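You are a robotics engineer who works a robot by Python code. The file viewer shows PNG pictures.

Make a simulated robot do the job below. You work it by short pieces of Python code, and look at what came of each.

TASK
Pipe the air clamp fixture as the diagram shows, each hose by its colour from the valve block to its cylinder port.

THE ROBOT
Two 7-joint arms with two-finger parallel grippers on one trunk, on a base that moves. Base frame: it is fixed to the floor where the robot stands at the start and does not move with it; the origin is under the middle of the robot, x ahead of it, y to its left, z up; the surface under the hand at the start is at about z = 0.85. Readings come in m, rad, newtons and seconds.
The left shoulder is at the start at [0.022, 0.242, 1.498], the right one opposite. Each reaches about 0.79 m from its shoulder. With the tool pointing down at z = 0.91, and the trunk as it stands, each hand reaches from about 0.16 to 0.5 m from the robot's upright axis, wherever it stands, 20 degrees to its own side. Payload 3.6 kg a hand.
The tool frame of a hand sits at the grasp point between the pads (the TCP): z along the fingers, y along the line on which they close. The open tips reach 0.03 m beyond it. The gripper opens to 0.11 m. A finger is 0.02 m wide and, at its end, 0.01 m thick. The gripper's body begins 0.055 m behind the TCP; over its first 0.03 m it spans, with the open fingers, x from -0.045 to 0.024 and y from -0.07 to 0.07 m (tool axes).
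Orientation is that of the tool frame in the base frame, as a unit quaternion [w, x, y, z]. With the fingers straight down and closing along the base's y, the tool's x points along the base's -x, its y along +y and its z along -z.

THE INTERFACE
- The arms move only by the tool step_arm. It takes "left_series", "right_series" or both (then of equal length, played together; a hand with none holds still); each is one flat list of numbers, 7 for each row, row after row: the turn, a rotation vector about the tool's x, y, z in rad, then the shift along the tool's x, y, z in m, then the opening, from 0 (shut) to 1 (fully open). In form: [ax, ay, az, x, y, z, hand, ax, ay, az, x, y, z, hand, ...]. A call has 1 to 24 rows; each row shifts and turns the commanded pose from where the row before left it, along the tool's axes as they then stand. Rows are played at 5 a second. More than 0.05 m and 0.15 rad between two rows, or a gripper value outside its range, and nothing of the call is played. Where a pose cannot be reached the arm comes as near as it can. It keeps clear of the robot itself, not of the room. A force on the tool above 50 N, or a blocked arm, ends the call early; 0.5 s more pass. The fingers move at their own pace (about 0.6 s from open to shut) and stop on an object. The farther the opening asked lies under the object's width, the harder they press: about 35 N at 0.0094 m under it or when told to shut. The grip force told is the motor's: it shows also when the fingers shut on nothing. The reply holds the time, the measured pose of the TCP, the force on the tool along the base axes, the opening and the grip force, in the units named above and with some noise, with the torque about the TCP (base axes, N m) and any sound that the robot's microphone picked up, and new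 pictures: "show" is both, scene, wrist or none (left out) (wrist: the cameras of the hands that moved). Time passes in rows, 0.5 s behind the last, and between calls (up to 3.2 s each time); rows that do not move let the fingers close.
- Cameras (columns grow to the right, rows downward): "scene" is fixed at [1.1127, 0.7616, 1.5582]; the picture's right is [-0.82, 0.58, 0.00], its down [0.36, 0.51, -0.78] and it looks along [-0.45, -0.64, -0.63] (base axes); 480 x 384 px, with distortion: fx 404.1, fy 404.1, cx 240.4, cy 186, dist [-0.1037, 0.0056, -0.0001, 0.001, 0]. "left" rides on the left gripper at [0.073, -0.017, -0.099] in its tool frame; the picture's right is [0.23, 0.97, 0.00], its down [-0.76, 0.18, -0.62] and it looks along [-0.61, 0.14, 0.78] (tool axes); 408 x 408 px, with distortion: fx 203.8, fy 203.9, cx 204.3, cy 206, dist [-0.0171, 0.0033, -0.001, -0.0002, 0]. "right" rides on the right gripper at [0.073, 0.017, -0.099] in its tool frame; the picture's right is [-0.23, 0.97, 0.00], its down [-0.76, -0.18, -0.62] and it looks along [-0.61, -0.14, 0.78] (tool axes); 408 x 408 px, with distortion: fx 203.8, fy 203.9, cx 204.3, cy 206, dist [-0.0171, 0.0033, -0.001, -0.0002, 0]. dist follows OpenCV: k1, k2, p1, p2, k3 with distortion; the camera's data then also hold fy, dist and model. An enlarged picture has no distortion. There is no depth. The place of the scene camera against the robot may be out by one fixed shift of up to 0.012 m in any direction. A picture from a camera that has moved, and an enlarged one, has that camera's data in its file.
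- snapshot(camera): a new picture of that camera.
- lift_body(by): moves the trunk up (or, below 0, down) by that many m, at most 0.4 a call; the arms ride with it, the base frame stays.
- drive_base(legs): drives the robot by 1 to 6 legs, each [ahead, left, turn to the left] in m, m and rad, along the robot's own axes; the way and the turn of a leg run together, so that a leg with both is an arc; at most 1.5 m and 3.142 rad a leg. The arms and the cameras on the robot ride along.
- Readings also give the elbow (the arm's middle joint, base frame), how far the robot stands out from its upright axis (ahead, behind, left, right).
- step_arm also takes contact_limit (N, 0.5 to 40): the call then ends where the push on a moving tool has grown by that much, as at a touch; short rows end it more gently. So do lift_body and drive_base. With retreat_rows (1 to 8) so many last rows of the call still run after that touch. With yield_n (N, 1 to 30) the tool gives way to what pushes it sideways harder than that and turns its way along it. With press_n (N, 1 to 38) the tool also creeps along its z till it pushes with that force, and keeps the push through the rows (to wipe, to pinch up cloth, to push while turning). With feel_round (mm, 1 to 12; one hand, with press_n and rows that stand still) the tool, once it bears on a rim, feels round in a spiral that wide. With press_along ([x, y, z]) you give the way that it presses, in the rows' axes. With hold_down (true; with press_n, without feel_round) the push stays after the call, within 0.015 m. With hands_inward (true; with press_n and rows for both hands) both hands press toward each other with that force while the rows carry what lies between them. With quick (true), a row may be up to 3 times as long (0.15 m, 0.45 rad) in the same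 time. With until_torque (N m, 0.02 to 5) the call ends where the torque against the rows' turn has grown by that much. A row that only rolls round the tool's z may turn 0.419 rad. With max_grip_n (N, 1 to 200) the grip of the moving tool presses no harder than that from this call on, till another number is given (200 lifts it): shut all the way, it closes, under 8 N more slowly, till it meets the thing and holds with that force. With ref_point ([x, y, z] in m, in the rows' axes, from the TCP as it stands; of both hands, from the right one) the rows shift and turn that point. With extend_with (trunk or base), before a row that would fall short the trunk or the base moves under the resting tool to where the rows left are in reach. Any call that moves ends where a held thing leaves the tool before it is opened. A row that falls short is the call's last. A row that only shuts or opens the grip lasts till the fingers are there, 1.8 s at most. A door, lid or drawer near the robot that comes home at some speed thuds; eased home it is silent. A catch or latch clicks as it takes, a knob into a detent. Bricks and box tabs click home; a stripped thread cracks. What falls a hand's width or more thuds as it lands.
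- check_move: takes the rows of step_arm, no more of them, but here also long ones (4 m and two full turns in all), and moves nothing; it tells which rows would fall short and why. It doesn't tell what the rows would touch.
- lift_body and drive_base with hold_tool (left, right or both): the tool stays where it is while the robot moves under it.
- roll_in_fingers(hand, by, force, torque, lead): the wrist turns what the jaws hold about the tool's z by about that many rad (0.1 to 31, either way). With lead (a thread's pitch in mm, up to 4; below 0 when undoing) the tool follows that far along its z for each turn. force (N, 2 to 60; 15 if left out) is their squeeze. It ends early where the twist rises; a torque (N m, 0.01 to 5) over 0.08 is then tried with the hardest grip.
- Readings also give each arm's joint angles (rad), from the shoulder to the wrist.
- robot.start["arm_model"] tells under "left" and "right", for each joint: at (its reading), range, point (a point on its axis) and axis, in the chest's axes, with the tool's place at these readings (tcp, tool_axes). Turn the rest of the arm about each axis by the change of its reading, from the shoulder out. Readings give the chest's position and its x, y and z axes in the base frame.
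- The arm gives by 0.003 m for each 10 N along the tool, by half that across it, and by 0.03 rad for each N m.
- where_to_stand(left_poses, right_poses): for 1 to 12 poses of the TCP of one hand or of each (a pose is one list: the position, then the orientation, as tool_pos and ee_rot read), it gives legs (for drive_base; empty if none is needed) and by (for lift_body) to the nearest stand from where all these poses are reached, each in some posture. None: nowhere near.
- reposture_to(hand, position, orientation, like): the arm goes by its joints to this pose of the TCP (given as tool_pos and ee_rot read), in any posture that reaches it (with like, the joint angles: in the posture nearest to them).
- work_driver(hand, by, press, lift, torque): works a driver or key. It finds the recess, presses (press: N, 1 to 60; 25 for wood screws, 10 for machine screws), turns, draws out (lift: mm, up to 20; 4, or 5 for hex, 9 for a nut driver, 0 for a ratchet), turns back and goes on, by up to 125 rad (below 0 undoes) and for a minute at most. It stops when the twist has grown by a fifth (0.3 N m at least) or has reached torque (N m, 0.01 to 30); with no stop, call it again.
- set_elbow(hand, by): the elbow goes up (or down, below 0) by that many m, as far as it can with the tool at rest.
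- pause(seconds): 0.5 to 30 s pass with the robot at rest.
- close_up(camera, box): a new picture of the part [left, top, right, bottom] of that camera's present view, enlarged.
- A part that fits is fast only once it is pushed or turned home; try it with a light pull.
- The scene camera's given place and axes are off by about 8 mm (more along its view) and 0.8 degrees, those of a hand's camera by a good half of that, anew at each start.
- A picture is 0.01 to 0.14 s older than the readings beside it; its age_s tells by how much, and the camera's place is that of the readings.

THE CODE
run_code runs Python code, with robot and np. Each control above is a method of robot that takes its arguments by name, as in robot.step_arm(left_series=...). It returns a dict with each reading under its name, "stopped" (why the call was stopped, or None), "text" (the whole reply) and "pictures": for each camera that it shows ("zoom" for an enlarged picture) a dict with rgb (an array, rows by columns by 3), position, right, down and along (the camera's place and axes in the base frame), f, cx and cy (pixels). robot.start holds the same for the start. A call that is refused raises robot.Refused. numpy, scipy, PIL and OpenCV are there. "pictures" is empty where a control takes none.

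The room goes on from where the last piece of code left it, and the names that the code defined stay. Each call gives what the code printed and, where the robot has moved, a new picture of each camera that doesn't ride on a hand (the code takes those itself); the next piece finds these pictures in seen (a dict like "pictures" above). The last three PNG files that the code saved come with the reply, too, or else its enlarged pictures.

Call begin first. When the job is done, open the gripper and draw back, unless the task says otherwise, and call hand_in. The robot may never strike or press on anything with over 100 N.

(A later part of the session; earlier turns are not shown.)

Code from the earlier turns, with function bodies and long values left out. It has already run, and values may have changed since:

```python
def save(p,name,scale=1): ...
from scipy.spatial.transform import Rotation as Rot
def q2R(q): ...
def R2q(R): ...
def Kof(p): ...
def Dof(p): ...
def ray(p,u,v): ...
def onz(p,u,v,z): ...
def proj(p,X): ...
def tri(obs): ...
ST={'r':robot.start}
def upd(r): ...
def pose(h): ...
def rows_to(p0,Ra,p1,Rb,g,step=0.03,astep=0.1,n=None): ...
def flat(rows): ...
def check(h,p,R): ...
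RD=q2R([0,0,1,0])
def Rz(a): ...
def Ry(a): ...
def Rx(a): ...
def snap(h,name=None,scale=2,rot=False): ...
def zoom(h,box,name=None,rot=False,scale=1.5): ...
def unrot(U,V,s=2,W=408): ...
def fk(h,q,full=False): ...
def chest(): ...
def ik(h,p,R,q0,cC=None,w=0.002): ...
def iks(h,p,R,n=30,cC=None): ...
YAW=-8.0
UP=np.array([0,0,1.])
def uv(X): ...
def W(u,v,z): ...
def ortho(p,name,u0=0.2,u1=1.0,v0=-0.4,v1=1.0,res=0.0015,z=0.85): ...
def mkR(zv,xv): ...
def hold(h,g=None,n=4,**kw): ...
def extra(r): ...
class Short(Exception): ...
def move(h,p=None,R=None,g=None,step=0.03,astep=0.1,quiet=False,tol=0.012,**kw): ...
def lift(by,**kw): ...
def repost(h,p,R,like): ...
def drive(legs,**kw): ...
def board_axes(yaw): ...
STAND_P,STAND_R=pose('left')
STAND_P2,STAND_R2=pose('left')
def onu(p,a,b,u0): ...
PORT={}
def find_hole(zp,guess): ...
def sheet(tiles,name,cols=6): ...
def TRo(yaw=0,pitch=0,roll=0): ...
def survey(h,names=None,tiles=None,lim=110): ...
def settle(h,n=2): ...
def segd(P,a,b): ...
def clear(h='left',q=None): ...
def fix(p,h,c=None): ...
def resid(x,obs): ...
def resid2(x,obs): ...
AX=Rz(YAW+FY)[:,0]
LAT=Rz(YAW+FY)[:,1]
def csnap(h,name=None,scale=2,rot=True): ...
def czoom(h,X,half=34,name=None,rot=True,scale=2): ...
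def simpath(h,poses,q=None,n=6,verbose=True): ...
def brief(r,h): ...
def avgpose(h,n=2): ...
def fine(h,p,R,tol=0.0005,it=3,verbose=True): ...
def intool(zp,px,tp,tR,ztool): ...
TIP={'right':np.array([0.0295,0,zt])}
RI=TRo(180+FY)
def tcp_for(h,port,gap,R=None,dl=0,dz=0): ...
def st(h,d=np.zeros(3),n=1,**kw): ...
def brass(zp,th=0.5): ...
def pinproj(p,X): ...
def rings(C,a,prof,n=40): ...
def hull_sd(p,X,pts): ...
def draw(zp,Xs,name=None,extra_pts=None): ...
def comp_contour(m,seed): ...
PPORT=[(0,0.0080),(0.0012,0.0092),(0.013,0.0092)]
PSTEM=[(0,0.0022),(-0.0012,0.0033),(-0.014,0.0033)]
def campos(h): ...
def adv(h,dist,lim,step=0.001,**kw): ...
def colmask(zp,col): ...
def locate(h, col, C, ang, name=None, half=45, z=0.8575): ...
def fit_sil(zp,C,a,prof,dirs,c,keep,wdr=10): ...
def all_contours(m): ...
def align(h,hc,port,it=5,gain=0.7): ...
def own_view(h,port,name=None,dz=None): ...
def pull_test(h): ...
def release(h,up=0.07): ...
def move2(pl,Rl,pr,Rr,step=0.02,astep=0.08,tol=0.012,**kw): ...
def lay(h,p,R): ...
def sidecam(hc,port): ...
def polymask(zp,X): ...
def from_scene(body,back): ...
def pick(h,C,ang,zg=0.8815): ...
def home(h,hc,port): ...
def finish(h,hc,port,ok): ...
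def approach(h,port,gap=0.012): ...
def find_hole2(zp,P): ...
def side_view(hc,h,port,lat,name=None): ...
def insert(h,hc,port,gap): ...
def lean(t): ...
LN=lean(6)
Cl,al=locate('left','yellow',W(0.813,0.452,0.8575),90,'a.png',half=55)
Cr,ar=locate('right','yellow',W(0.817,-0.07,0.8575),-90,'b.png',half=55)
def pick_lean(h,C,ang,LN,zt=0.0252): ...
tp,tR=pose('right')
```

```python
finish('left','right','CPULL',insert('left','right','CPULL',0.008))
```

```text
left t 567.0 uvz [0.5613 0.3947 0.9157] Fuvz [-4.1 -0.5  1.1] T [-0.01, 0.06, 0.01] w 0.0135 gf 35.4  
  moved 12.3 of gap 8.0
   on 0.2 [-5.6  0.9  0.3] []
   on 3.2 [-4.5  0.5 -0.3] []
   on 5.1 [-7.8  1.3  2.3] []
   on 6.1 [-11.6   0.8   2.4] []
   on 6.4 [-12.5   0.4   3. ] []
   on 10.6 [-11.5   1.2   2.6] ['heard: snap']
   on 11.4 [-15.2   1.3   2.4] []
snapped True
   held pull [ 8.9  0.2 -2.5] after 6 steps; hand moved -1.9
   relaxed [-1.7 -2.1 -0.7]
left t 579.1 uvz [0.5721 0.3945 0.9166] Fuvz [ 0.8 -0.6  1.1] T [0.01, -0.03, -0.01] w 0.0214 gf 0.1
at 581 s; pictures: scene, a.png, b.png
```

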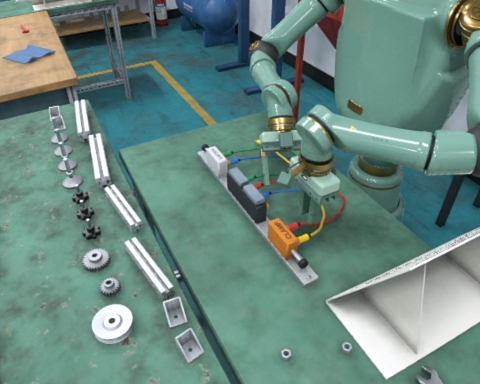

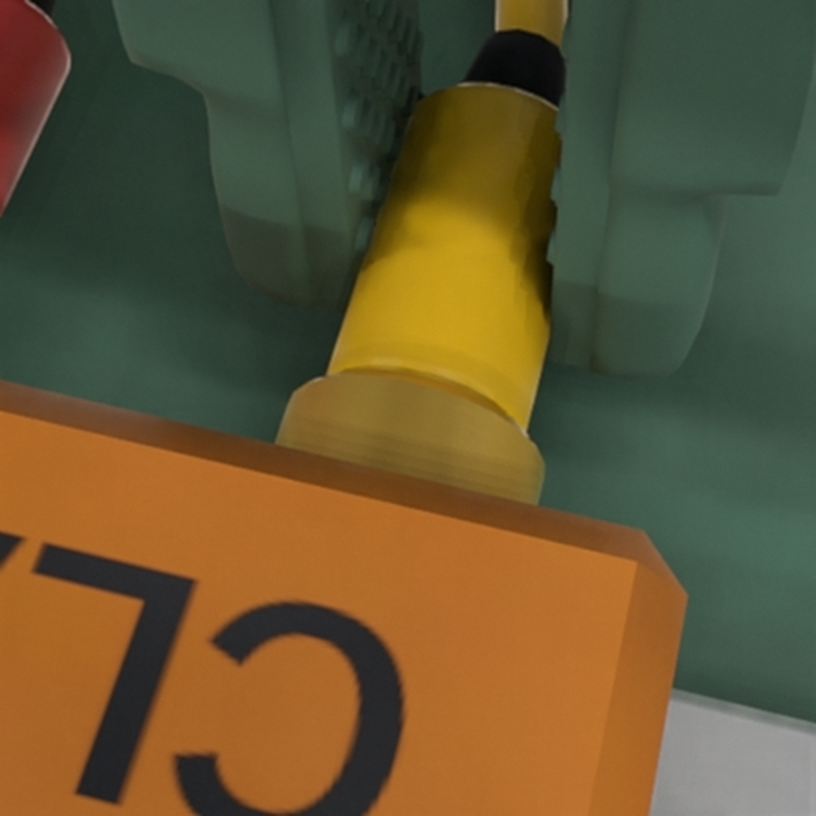

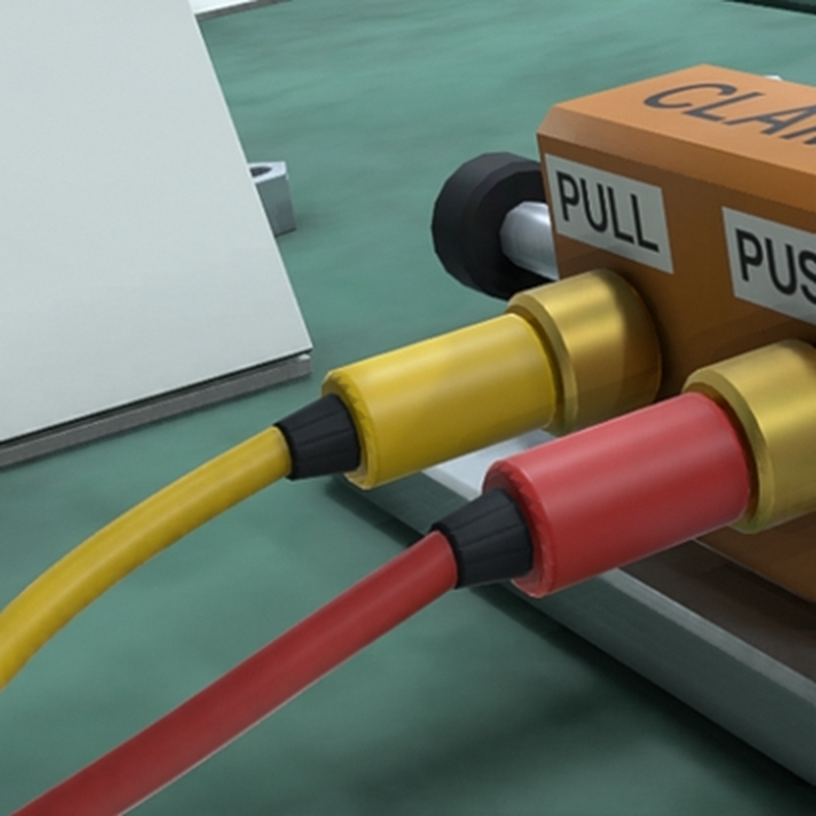

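```python
move('left',W(0.64,0.42,1.06),TRo(-150),quiet=True);print(clear())
move('right',W(0.48,0.05,1.02),TRo(80,10),g=0.3,quiet=True)
move('right',W(0.45,-0.04,0.96),TRo(80),quiet=True);settle('right')
Pr=csnap('right','r.png')
ortho(Pr,'o.png',u0=0.36,u1=0.56,v0=-0.14,v1=0.10,res=0.0004,z=0.8575);
```

```text
[0.167 0.167 0.215]
at 586 s; pictures: scene, r.png, o.png
```

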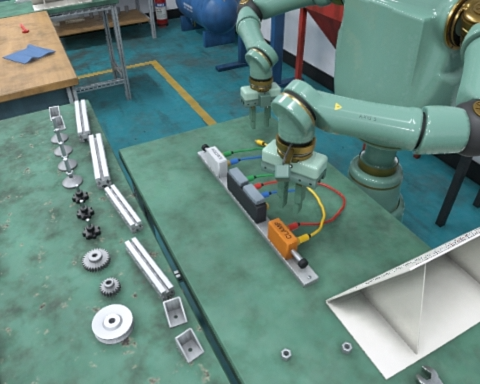

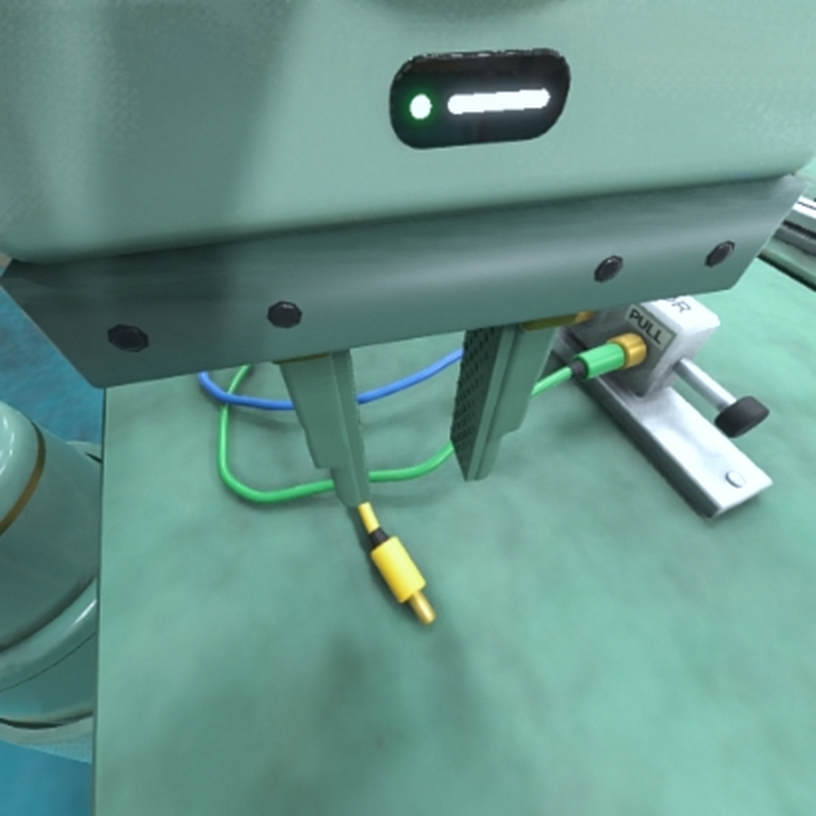

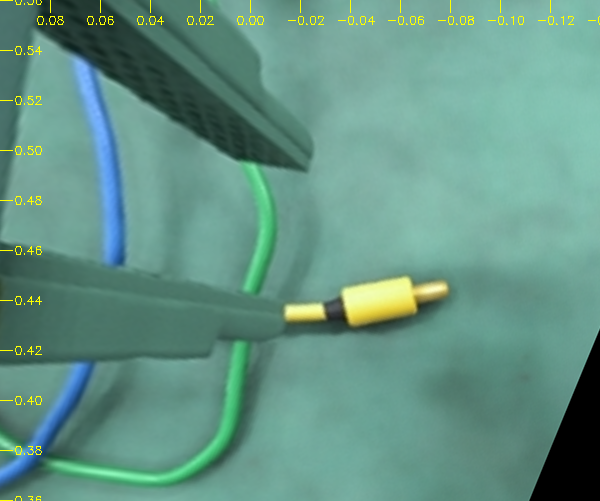

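```python
move('right',W(0.439,-0.05,0.93),TRo(100),quiet=True);settle('right')
C,ang=locate('right','yellow',W(0.439,-0.051,0.8575),-80,'z.png',half=50)
gp,R=pick('right',C,ang)
move('right',W(0.45,-0.03,0.96),R,step=0.01,quiet=True)
move('right',W(0.52,0.14,0.97),TRo(160),step=0.015,astep=0.06,quiet=True)
move('left',W(0.62,0.50,1.06),TRo(-110),quiet=True);print(clear())
approach('right','V1',0.011)
simpath('left',[(W(0.55,0.44,1.0),TRo(-70,35)),(W(0.53,0.417,0.962),TRo(-70,40))])
simpath('left',[(W(0.56,0.44,1.0),TRo(-85,35)),(W(0.56,0.40,0.975),TRo(-85,35))])
```

```text
plug centre [ 0.4388 -0.0507  0.8575] ang -78.4 res 0.83
right t 590.4 uvz [ 0.4382 -0.0466  0.8797] Fuvz [-0.1 -0.5 -0.3] T [-0.01, 0.01, 0.0] w 0.0326 gf 0.0  
   err mm [-0.1  1.7 -1.8] deg 0.49 q [0.883, 0.864, -1.557, 2.0, 1.33, -1.532, -0.094]
right t 591.8 uvz [ 0.4384 -0.0489  0.8794] Fuvz [-0.4  0.1  0.2] T [-0.01, 0.03, -0.01] w 0.0133 gf 34.7  
[0.152 0.152 0.142]
right t 603.9 uvz [0.5529 0.2561 0.9171] Fuvz [ 0.2 -0.3  0.4] T [-0.03, 0.01, 0.0] w 0.0133 gf 35.0  
   err mm [ 0.8  0.5 -0.9] deg 0.29 q [1.086, -0.176, -1.492, 0.979, 1.545, -1.702, -1.461]
   [ 0.82  1.17 -1.1   1.83  1.93 -1.04 -0.52] err 0.0 margin 0.68 elbow [0.27 0.68 1.22] clear 0.105
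   [ 0.69  1.15 -1.11  1.84  1.87 -0.84 -0.64] err 0.0 margin 0.68 elbow [0.26 0.68 1.21] clear 0.085
   [ 0.87  1.08 -1.08  1.66  2.13 -1.29 -0.78] err 0.0 margin 0.73 elbow [0.29 0.67 1.21] clear 0.101
   [ 0.84  0.99 -1.11  1.67  2.01 -1.22 -0.72] err 0.0 margin 0.84 elbow [0.31 0.65 1.19] clear 0.091
at 604 s; pictures: scene, z.png
```

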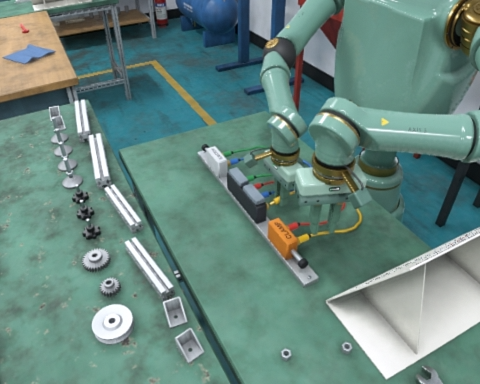

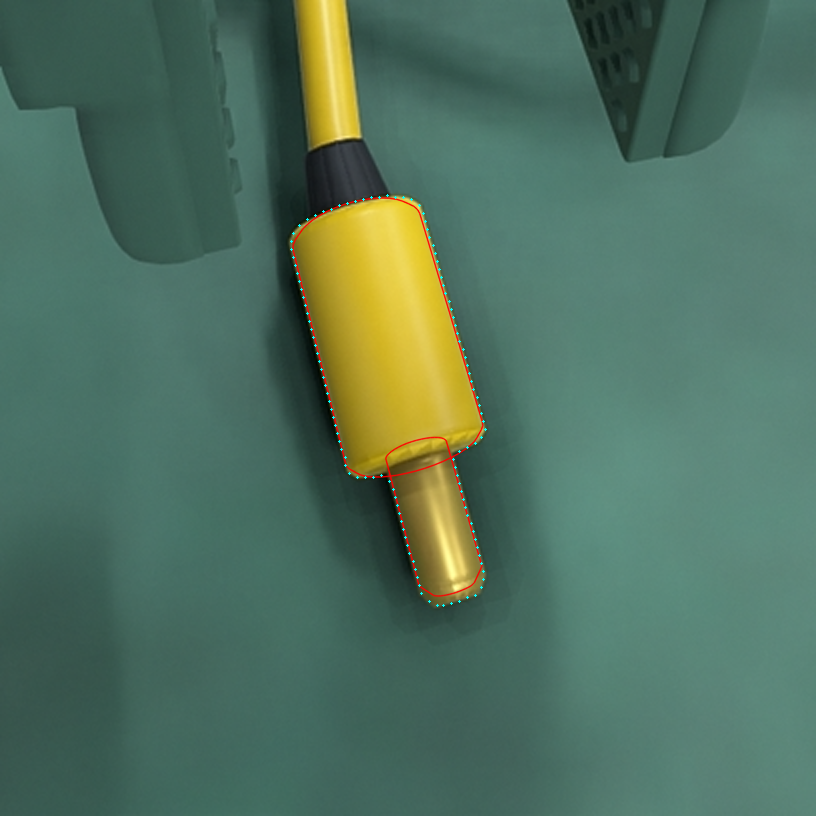

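```python
move('left',W(0.56,0.45,1.03),TRo(-70,30),g=0.8,quiet=True);print(clear(),uv(ST['r']['left_elbow']))
r=upd(robot.set_elbow(hand='left',by=0.08));print(extra(r),clear(),uv(r['left_elbow']))
move('left',W(0.54,0.43,0.995),TRo(-70,37),quiet=True);print(clear(),uv(ST['r']['left_elbow']))
if clear().min()>0.11:
    move('left',W(0.53,0.417,0.965),TRo(-70,40),quiet=True);settle('left');print(clear(),uv(ST['r']['left_elbow']))
d=own_view('right','V1','a.png');d2=side_view('left','right','V1',d@LAT,'b.png')
```

```text
[0.125 0.122 0.171] [0.2791 0.679  1.2351]
[] [0.2   0.162 0.172] [0.3031 0.6839 1.3123]
[0.178 0.135 0.155] [0.2964 0.6833 1.2928]
[0.163 0.12  0.141] [0.2986 0.6774 1.2775]
own view: gap 8.5 lat -0.88 dz(kin) 0.47 dr 0.05 0.03 res 0.52 0.37 port shift [-1.4  2.4  0. ]
side view: gap 11.2 dz 2.25 (area 2.2) hole res 1.21 n 47 port shift [ 0.7  0.  -1.3]
at 610 s; pictures: scene, a.png, b.png
```

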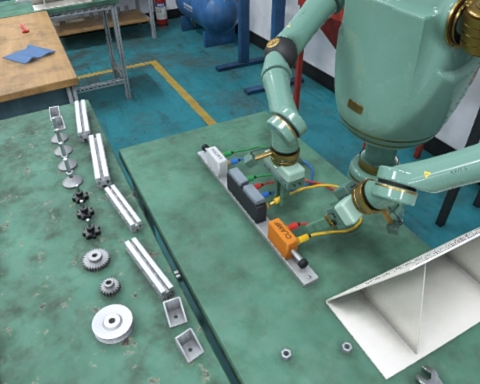

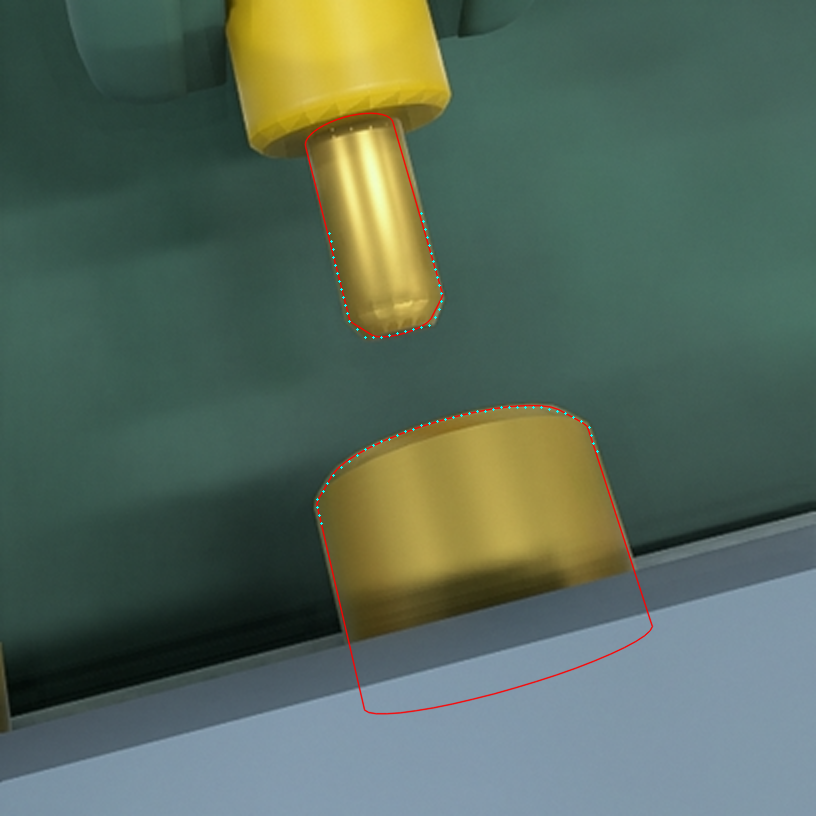

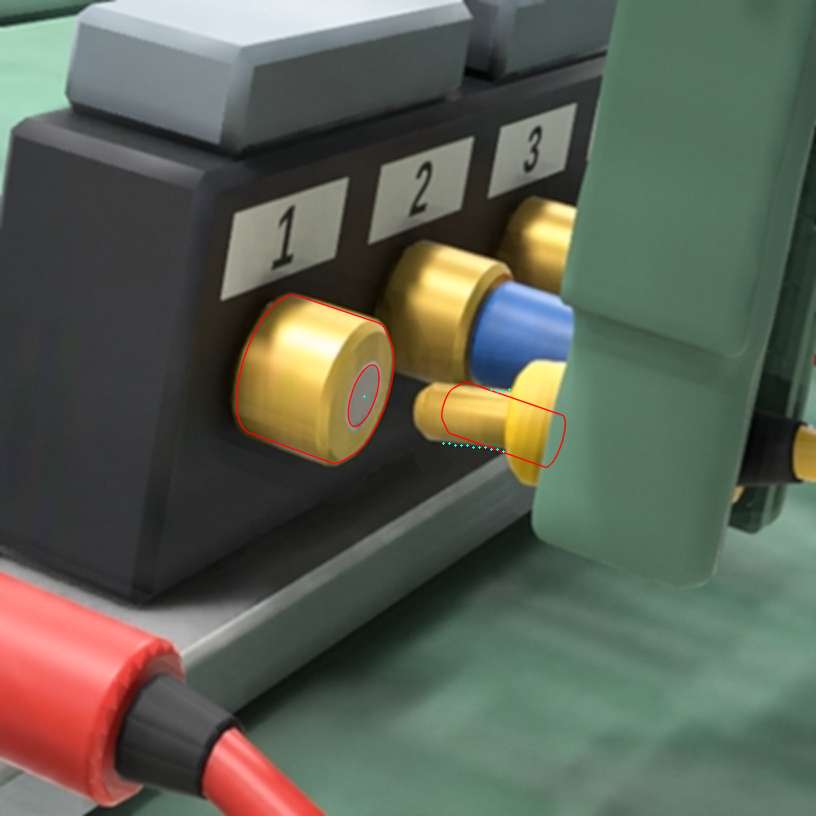

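```python
tp,tR=pose('right');tip=tp+tR@TIP['right'];P=PORT['V1']
zp=czoom('left',(tip+P)/2,34)
def onlat(zp,px,P):
    o,dd=ray(zp,*px);return o+dd*((P-o)@LAT)/(dd@LAT)
A_=onlat(zp,unrot(421,411),tip);B_=onlat(zp,unrot(803,452),tip)
up1=onlat(zp,unrot(440,383),tip);up2=onlat(zp,unrot(505,391),tip);lo1=onlat(zp,unrot(437,442),tip);lo2=onlat(zp,unrot(505,450),tip)
for a_,b_ in [(A_,B_),(up1,up2),(lo1,lo2)]:
    dd=a_-b_;print(np.degrees(np.arctan2(dd[2],dd@AX)),np.linalg.norm(dd))
print('tool x pitch',np.degrees(np.arcsin(tR[2,0])),'tip in tool',tR.T@(A_-np.array([0.0007,0,-0.0013])-tp))
```

```text
-12.730973401182172 0.047991480286730864
-11.539104277604034 0.008632919469182924
-12.518024105187836 0.009070520927118929
tool x pitch 0.22881505529420043 tip in tool [0.031  0.0001 0.0222]
at 610 s; pictures: 1167_zoom.png
```

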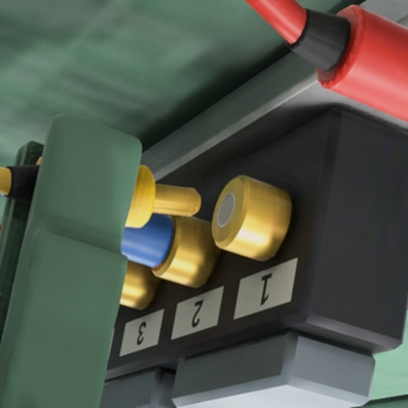

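```python
import inspect
AXT={'left':np.array([1.,0,0]),'right':np.array([np.cos(np.radians(12.7)),0,np.sin(np.radians(12.7))])}
TIP['right']=np.array([0.032,0,0.0224])
def own_view(h,port,name=None,dz=None):
    tp,tR=pose(h);tip=tp+tR@TIP[h];P=PORT[port];kz=tip[2]-P[2]
    if dz is not None: tip[2]=P[2]+dz
    zp=czoom(h,(tip+P)/2,45);m=brass(zp);a=tR@AXT[h]
    cs=comp_contour(m,pinproj(zp,tip-0.007*a));cp=comp_contour(m,pinproj(zp,P+0.003*AX))
    s_=np.linspace(-0.03,0.03,121);ax=pinproj(zp,P+s_[:,None]*AX)
    k=s_[np.argmin(((cp[:,None]-ax[None])**2).sum(2),1)];P0=P+(k.min()+0.0015)*AX
    P1,dr2,e2,c2=fit_sil(zp,P0,AX,PPORT,[AX,LAT],cp,(-0.02,0.005))
    cs=cs[hull_sd(zp,rings(tip,a,PSTEM),cs)[0]<25]
    T1,dr1,e1,c1=fit_sil(zp,tip,a,PSTEM,[a,tR[:,1]],cs,(-0.008,0.01))
    d=T1-P1
    print('own view: gap %.1f lat %.2f dz(kin) %.2f'%(-d@AX*1e3,d@LAT*1e3,kz*1e3),'dr',round(dr1,2),round(dr2,2),'res',round(e1,2),round(e2,2),'port shift',np.round(uv(P1-P)*1e3,1))
    if name: draw(zp,[rings(T1,a,PSTEM),rings(P1,AX,PPORT)],name,np.r_[c1,c2][::4])
    return d
def side_view(hc,h,port,lat,name=None):
    tp,tR=pose(h);tip=tp+tR@TIP[h];P=PORT[port];a=tR@AXT[h]
    zp=czoom(hc,(tip+P)/2,34);m=brass(zp);c=all_contours(m)
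    hc_=find_hole2(zp,P)
    o,dd=ray(zp,*hc_);P1=o+dd*((P-o)@LAT)/(dd@LAT);c0=hc_[None];how='hole'
    t0=tip+LAT*(lat-(tip-P1)@LAT)
    others=[Q+P1-P for Q in PORT.values() if abs((Q-P)@LAT)<0.13 and (Q-zp['position'])@zp['along']>0.05]
    ex=np.zeros_like(m)
    for Q in others: ex|=polymask(zp,rings(Q,AX,[(s-0.0003,r+0.0005) for s,r in PPORT]))
    sc=np.where(m,np.where(ex,0.15,1.0),-1.0);best=None
    for ds in np.arange(-3,5.1,1):
        for dz in np.arange(-7,7.1,0.5):
            t=t0+ds*1e-3*AX+dz*1e-3*UP;mm=polymask(zp,rings(t,a,[(0,0.0023),(-0.0012,0.0034),(-0.009,0.0034)],16))
            v=sc[mm].mean()+0.02*ds
            if best is None or v>best[0]: best=(v,t)
    t0=best[1]
    cs=c[np.abs(hull_sd(zp,rings(t0,a,PSTEM),c)[0])<7]
    for Q in others: cs=cs[hull_sd(zp,rings(Q,AX,PPORT),cs)[0]>4]
    T1,dr,e,c1=fit_sil(zp,t0,a,[(s,r+0.0001) for s,r in PSTEM],[AX,UP],cs,(-0.009,0.01),wdr=1000)
    d=T1-P1
    print('side view: gap %.1f dz %.2f'%(-d@AX*1e3,d[2]*1e3),'(area %.1f)'%((t0-P1)[2]*1e3),how,'res',round(e,2),'n',len(c1),'port shift',np.round(uv(P1-P)*1e3,1))
    if name: draw(zp,[rings(T1,a,PSTEM),rings(P1,AX,PPORT),rings(P1,AX,[(0,0.004)])],name,np.r_[c0,c1][::3])
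    return d
RI2=Rot.from_rotvec(-np.radians(12.7)*LAT).as_matrix()@RI
print(uv(RI2@AXT['right']))
move('right',tcp_for('right','V1',0.010,R=RI2,dz=-0.001),RI2,step=0.003,astep=0.03)
d,d2=align('right','left','V1')
```

```text
[0.9998 0.022  0.    ]
right t 611.8 uvz [0.545  0.2562 0.9093] Fuvz [ 0.   0.  -0.4] T [-0.02, 0.0, -0.02] w 0.0133 gf 35.1  
   err mm [-0.9  0.7  0.9] deg 0.49 q [1.049, -0.115, -1.585, 1.175, 1.288, -1.623, -1.302]
own view: gap 9.9 lat -0.52 dz(kin) -0.24 dr -0.03 -0.09 res 0.26 0.37 port shift [-0.8  1.4  0. ]
side view: gap 9.2 dz -0.71 (area -0.3) hole res 1.09 n 85 port shift [ 0.8  0.  -1.4]
own view: gap 9.9 lat -0.45 dz(kin) -0.24 dr -0.02 -0.09 res 0.26 0.37 port shift [-0.8  1.4  0. ]
own view: gap 9.8 lat -1.12 dz(kin) -0.51 dr -0.02 -0.1 res 0.26 0.36 port shift [-0.8  1.5  0. ]
side view: gap 9.2 dz -0.39 (area -0.1) hole res 0.7 n 81 port shift [ 0.8  0.  -1.4]
own view: gap 9.9 lat 0.35 dz(kin) -0.31 dr 0.01 -0.04 res 0.25 0.34 port shift [-1.3  0.1  0. ]
side view: gap 9.2 dz 0.04 (area 0.6) hole res 0.67 n 80 port shift [ 0.8  0.  -1.4]
at 613 s; pictures: scene, a.png, b.png
```

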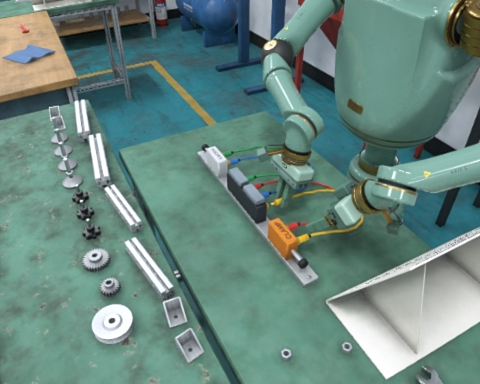

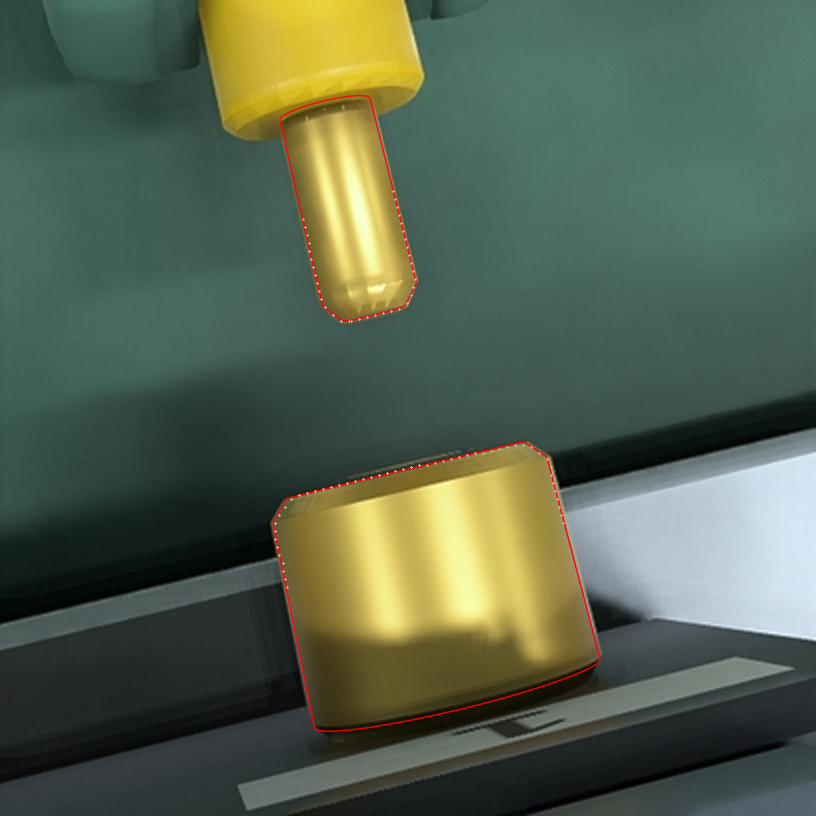

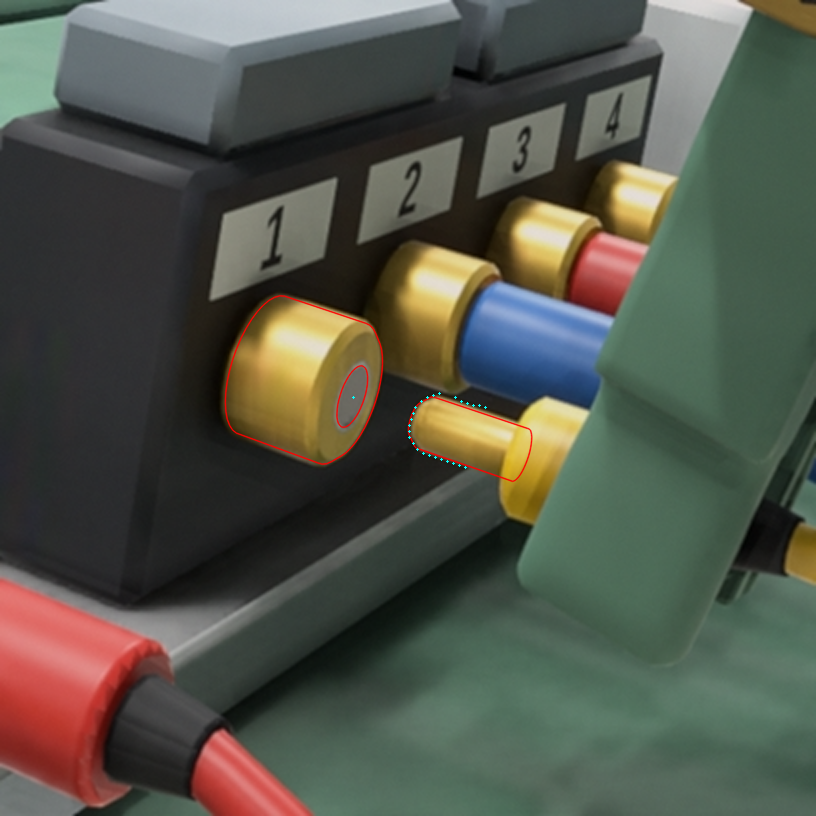

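```python
finish('right','left','V1',insert('right','left','V1',0.0095))
```

```text
right t 616.5 uvz [0.5589 0.257  0.9096] Fuvz [-0.5 -0.8  2.2] T [0.01, -0.04, 0.01] w 0.0133 gf 35.1 ["stopped in row 14 (right hand): the force on the tool changed by as much as was asked; the commanded pose now lies on the row's line, as far along as "] stopped in row 14 (right hand)
  moved 11.6 of gap 9.5
   retry depth 2.1 [-0.8 -1.   1.4]
   retry depth 2.2 [-1.9 -3.3  1.1]
   retry depth 3.2 [-1.8 -2.5  0.1]
   retry depth 3.6 [-3.8 -2.7  0. ]
   on 2.6 [-6.1 -2.5  2.6] []
   on 5.0 [-5.3 -0.6  1.8] []
   on 5.3 [-6.8 -1.1  2.7] []
   on 7.2 [-11.7  -4.5   2.1] []
   on 8.5 [-15.3  -4.    2.5] []
   on 12.0 [-12.2  -3.2  -1.1] ['heard: snap']
   on 12.9 [-15.1  -4.6  -0.7] []
snapped True
   held pull [ 6.8 -1.4 -1.5] after 6 steps; hand moved -2.2
   relaxed [-1.2 -1.5 -1.4]
right t 632.0 uvz [0.5703 0.2574 0.9114] Fuvz [-0.5 -0.9 -0.3] T [0.02, 0.0, 0.04] w 0.0214 gf 0.0
at 634 s; pictures: scene, a.png, b.png
```

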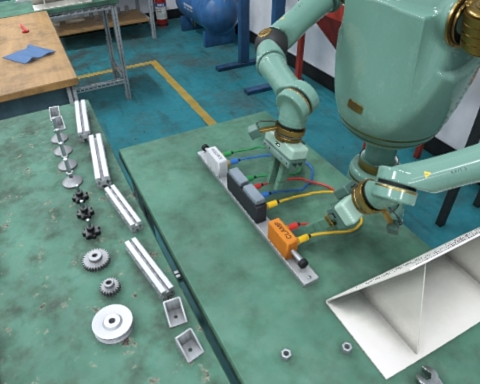

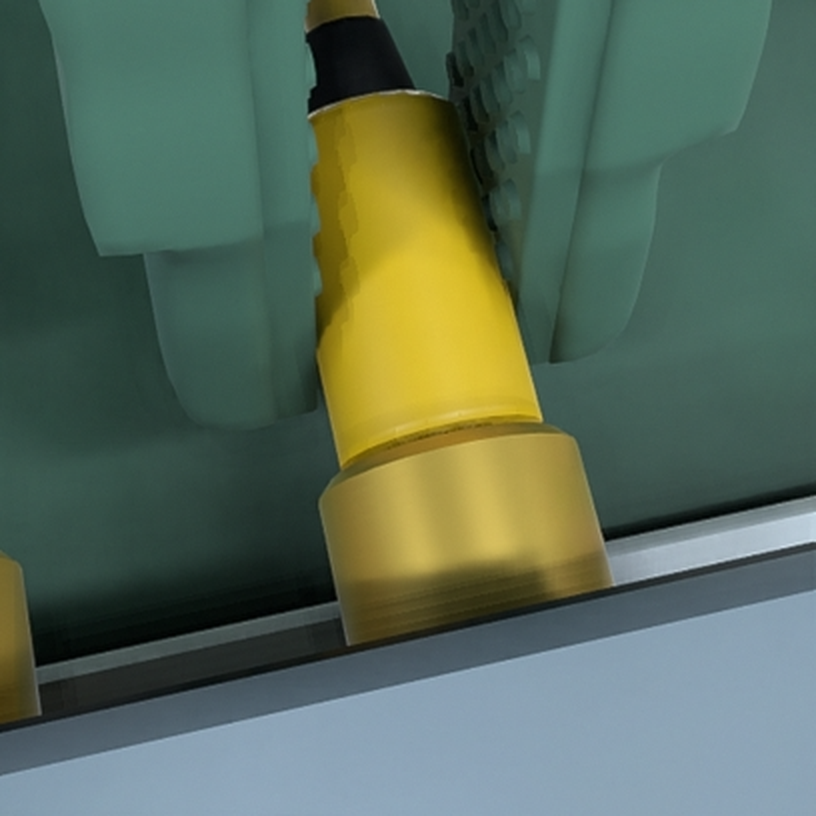

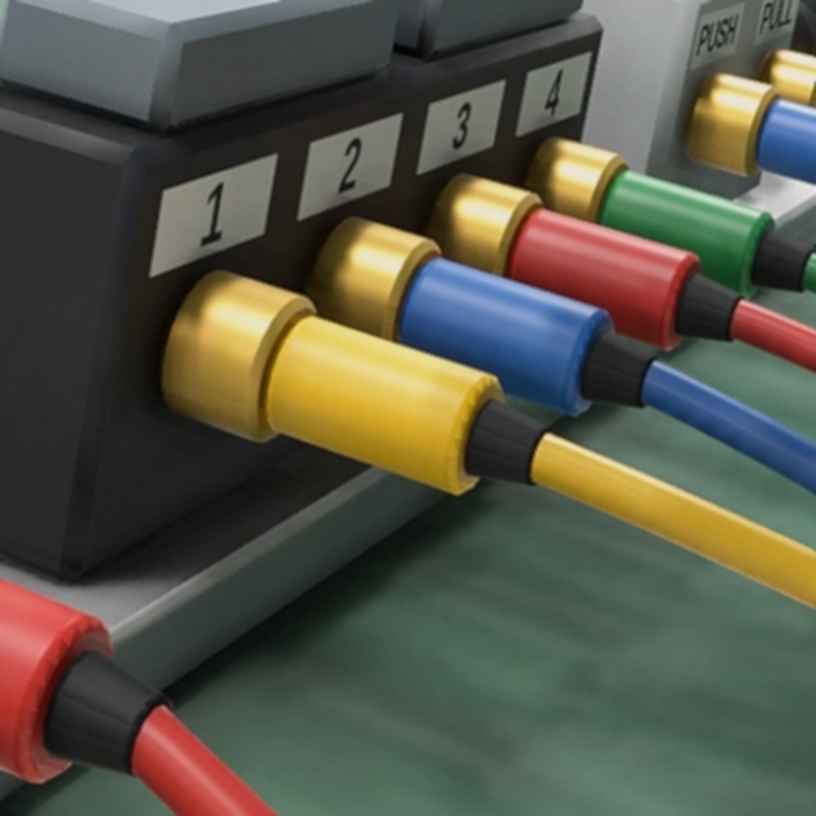

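```python
move('right',W(0.52,0.05,1.08),TRo(120,10),g=1.0,quiet=True)
move('left',W(0.58,0.45,1.12),TRo(-70,15),g=1.0,quiet=True);print(clear())
move('right',W(0.48,-0.05,1.05),TRo(90,30),quiet=True);settle('right')
Pr=csnap('right','r.png')
move('left',W(0.56,0.62,1.22),TRo(-70,15),quiet=True);print(clear())
Sn=snap('scene'); ortho(Sn,'o.png',u0=0.25,u1=0.7,v0=-0.15,v1=0.65,res=0.0009,z=0.8575);
Zs=zoom('scene',[210,120,390,264],'z.png',scale=2)
```

```text
[0.255 0.248 0.215]
[0.252 0.255 0.133]
at 643 s; pictures: scene, r.png, o.png, z.png
```

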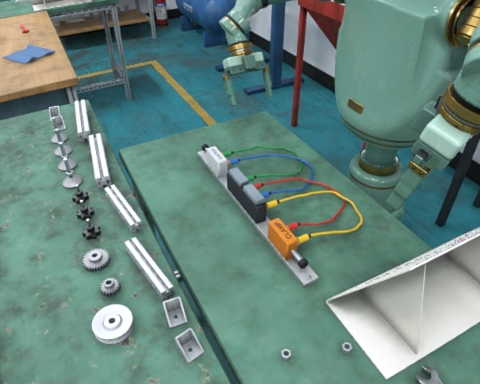

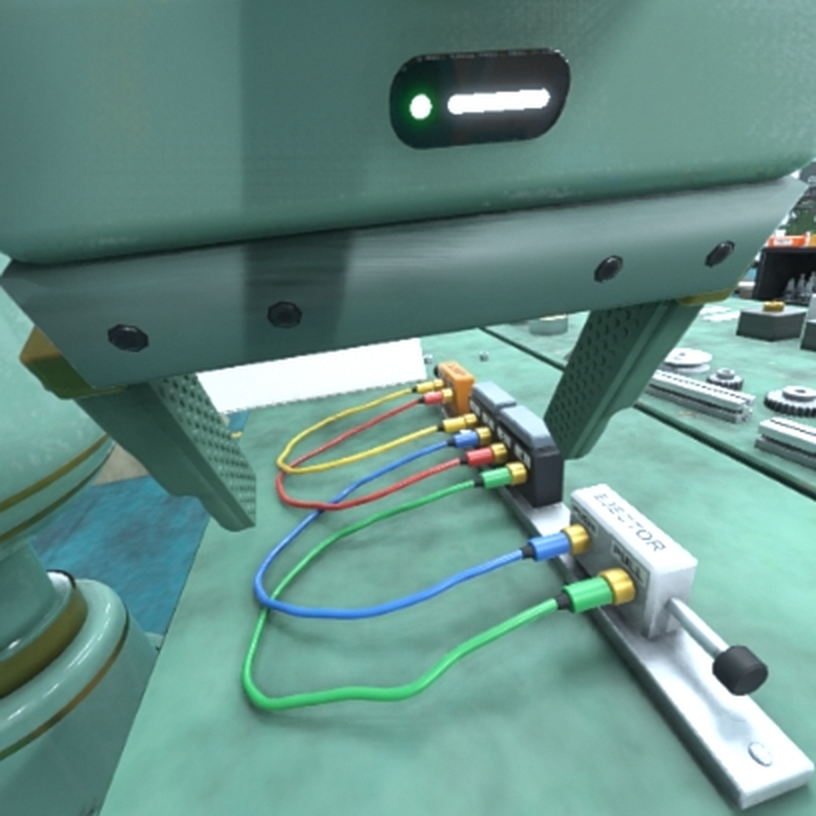

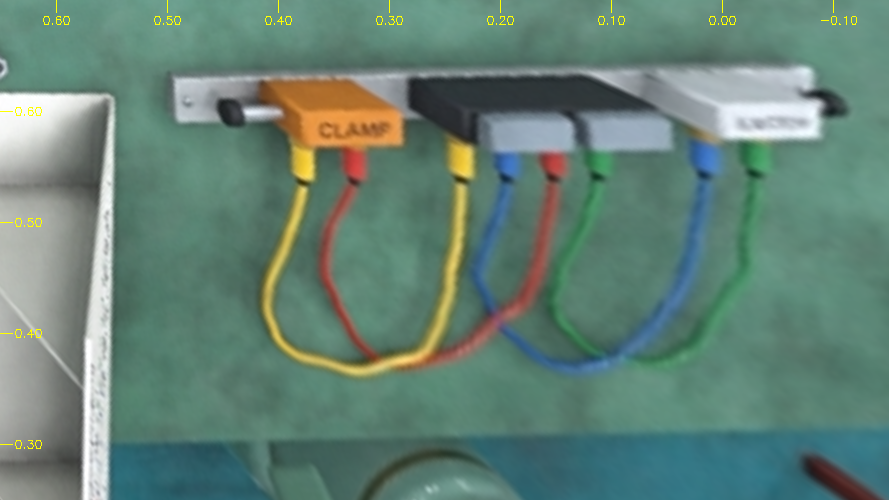

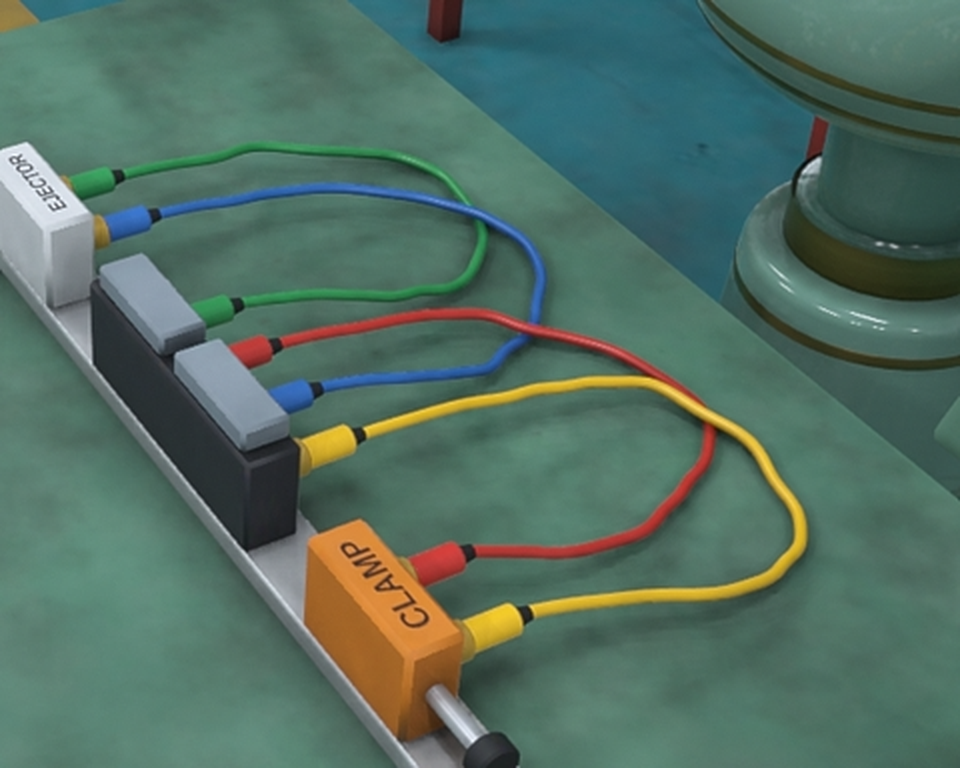

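```python
lift(0.10)
drive([[-0.022,0.106,0]])
print(clear(),ST['r']['left_joint angles'],ST['r']['right_joint angles'])
Rh=TRo(90)
simpath('right',[(W(0.42,0.22,1.05),Rh),(W(0.372,0.30,0.882),Rh),(W(0.45,0.30,1.0),Rh),(W(0.60,0.30,1.045),Rh)])
pre2=STAND_P2-0.09*STAND_R2[:,2]
q=simpath('left',[(pre2+[0,0,0.03],STAND_R2),(STAND_P2,STAND_R2),(W(0.40,0.685,1.19),STAND_R2),(W(0.46,0.60,1.19),Rz(15)@STAND_R),(W(0.474,0.52,1.10),STAND_R),(W(0.474,0.69,1.10),STAND_R),(W(0.474,0.49,1.10),STAND_R)])
```

```text
lift None [0.1498, 0.143, 1.421] [0.9905, -0.1364, -0.0189] L [0.561 0.616 1.322] R [ 0.4811 -0.0498  1.152 ] []
drive None [0.1337, 0.2511, -0.138] uv [0.0975 0.2673 0.    ] deg -7.906817572805362 []
[0.315 0.336 0.213] [1.604, 1.267, -1.314, 1.492, 2.48, -2.091, -0.246] [0.866, 1.119, -1.066, 2.077, 1.976, -1.389, -0.368]
   [ 1.01  0.39 -1.54  1.9   1.61 -1.9   0.54] err 0.0 margin 0.61 elbow [ 0.38 -0.07  1.26] clear 0.381
   [ 0.7   0.07 -1.66  1.33  1.15 -1.52  0.32] err 0.0 margin 0.47 elbow [0.32 0.04 1.18] clear 0.247
   [ 0.94  0.1  -1.53  1.47  1.49 -1.79  0.37] err 0.0 margin 0.5 elbow [0.38 0.02 1.23] clear 0.251
   [ 1.13 -0.14 -1.35  0.75  1.58 -1.71 -0.17] err 0.0 margin 0.26 elbow [0.4  0.1  1.29] clear 0.291
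   [ 1.4   1.71 -1.55  1.8   2.58 -1.63  0.47] err 0.0 margin 0.28 elbow [0.11 0.82 1.42] clear 0.105
   [ 1.26  1.58 -1.75  1.82  2.36 -1.17  0.27] err 0.0 margin 0.5 elbow [0.15 0.82 1.41] clear 0.003
   [ 1.37  1.68 -1.59  1.93  2.47 -1.46  0.52] err 0.0 margin 0.39 elbow [0.12 0.82 1.42] clear 0.009
   [ 1.46  1.05 -1.61  1.66  2.68 -2.19  0.08] err 0.0 margin 0.19 elbow [0.3  0.77 1.4 ] clear 0.081
   [ 1.26  0.76 -1.59  1.54  2.42 -2.08 -0.08] err 0.0 margin 0.44 elbow [0.36 0.7  1.34] clear 0.124
   [ 1.22  1.01 -1.52  1.34  2.39 -2.19 -0.46] err 0.0 margin 0.47 elbow [0.3  0.76 1.35] clear 0.007
   [ 1.27  0.69 -1.6   1.54  2.42 -2.06 -0.03] err 0.0 margin 0.44 elbow [0.37 0.69 1.34] clear 0.027
at 646 s; pictures: scene
```

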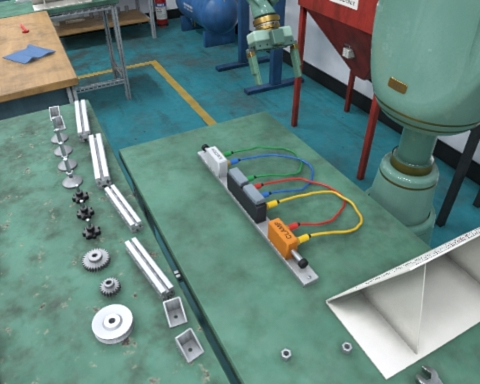

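```python
move('right',W(0.42,0.22,1.05),Rh,g=0.4,quiet=True)
move('right',W(0.375,0.30,0.94),Rh);settle('right')
Pr=csnap('right','r.png')
ortho(Pr,'o.png',u0=0.31,u1=0.49,v0=0.2,v1=0.42,res=0.0003,z=0.857);
```

```text
right t 649.9 uvz [0.3775 0.2994 0.9392] Fuvz [ 0.3 -0.2 -0.8] T [-0.02, 0.02, 0.01] w 0.0438 gf 0.1  
   err mm [ 2.5 -0.6 -0.8] deg 0.36 q [0.794, 0.115, -1.648, 1.536, 1.295, -1.698, 0.468]
at 650 s; pictures: scene, r.png, o.png
```

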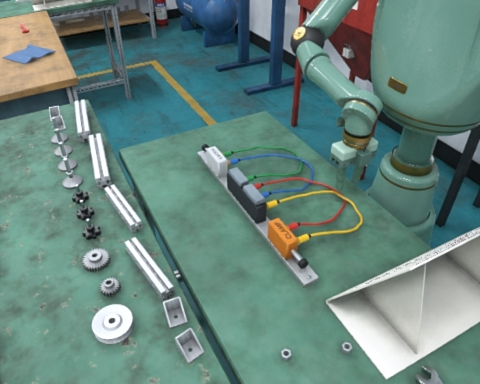

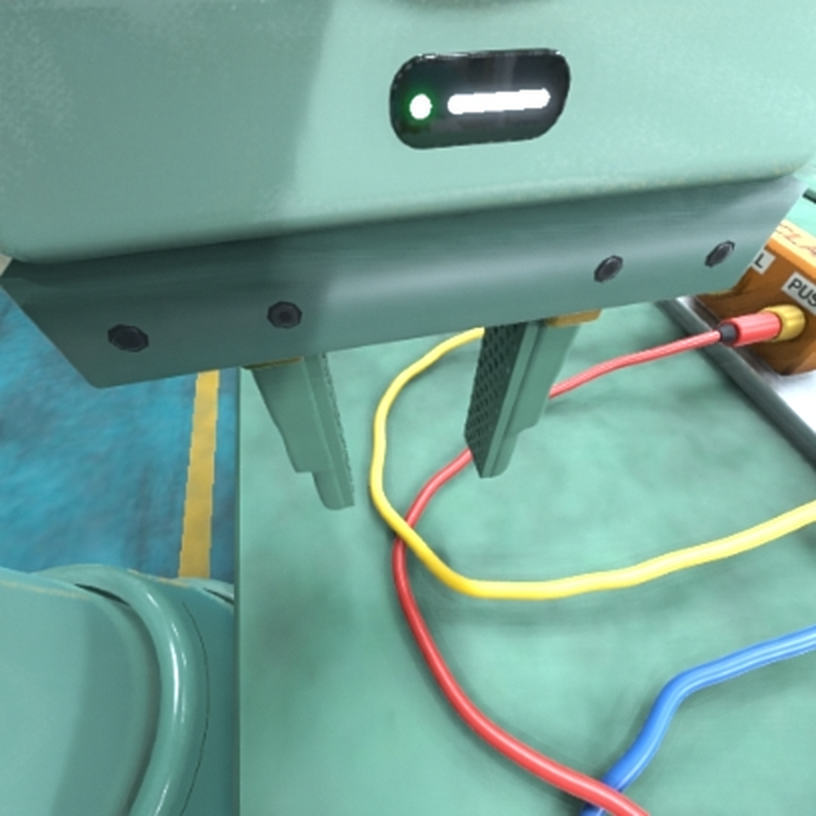

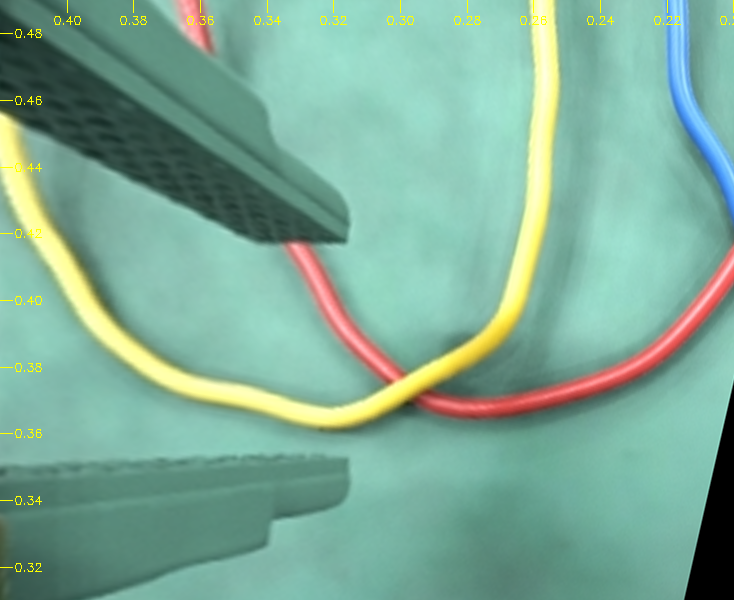

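```python
move('right',W(0.373,0.297,0.90),Rh,g=0.3,step=0.01,quiet=True)
move('right',W(0.373,0.297,0.879),Rh,step=0.003,contact_limit=3)
hold('right',0.1,n=4);hold('right',0.01,n=4)
move('right',W(0.385,0.297,0.94),Rh,step=0.008)
Pr=csnap('right','r.png')
```

```text
right t 653.8 uvz [0.374  0.2987 0.8801] Fuvz [-0.  -0.4  1.4] T [-0.04, -0.05, -0.01] w 0.0329 gf 0.1 ["stopped in row 7 (right hand): the force on the tool changed by as much as was asked; the commanded pose now lies on the row's line, as far along as t"] stopped in row 7 (right hand):
   err mm [1.  1.7 1.1] deg 0.16 q [0.707, 0.07, -1.674, 1.332, 1.154, -1.504, 0.316]
right t 654.9 uvz [0.3732 0.2992 0.8803] Fuvz [0.7 0.7 0.8] T [-0.01, -0.01, -0.06] w 0.0115 gf 3.1  
right t 656.1 uvz [0.3734 0.2987 0.8803] Fuvz [2.  0.7 2.2] T [0.02, -0.05, -0.03] w 0.0068 gf 20.8  
right t 658.1 uvz [0.3832 0.2971 0.941 ] Fuvz [-0.   0.3 -0.2] T [-0.01, -0.02, 0.03] w 0.0067 gf 20.0  
   err mm [-1.8  0.1  1. ] deg 0.58 q [0.799, 0.12, -1.627, 1.527, 1.309, -1.7, 0.443]
at 658 s; pictures: scene, r.png
```

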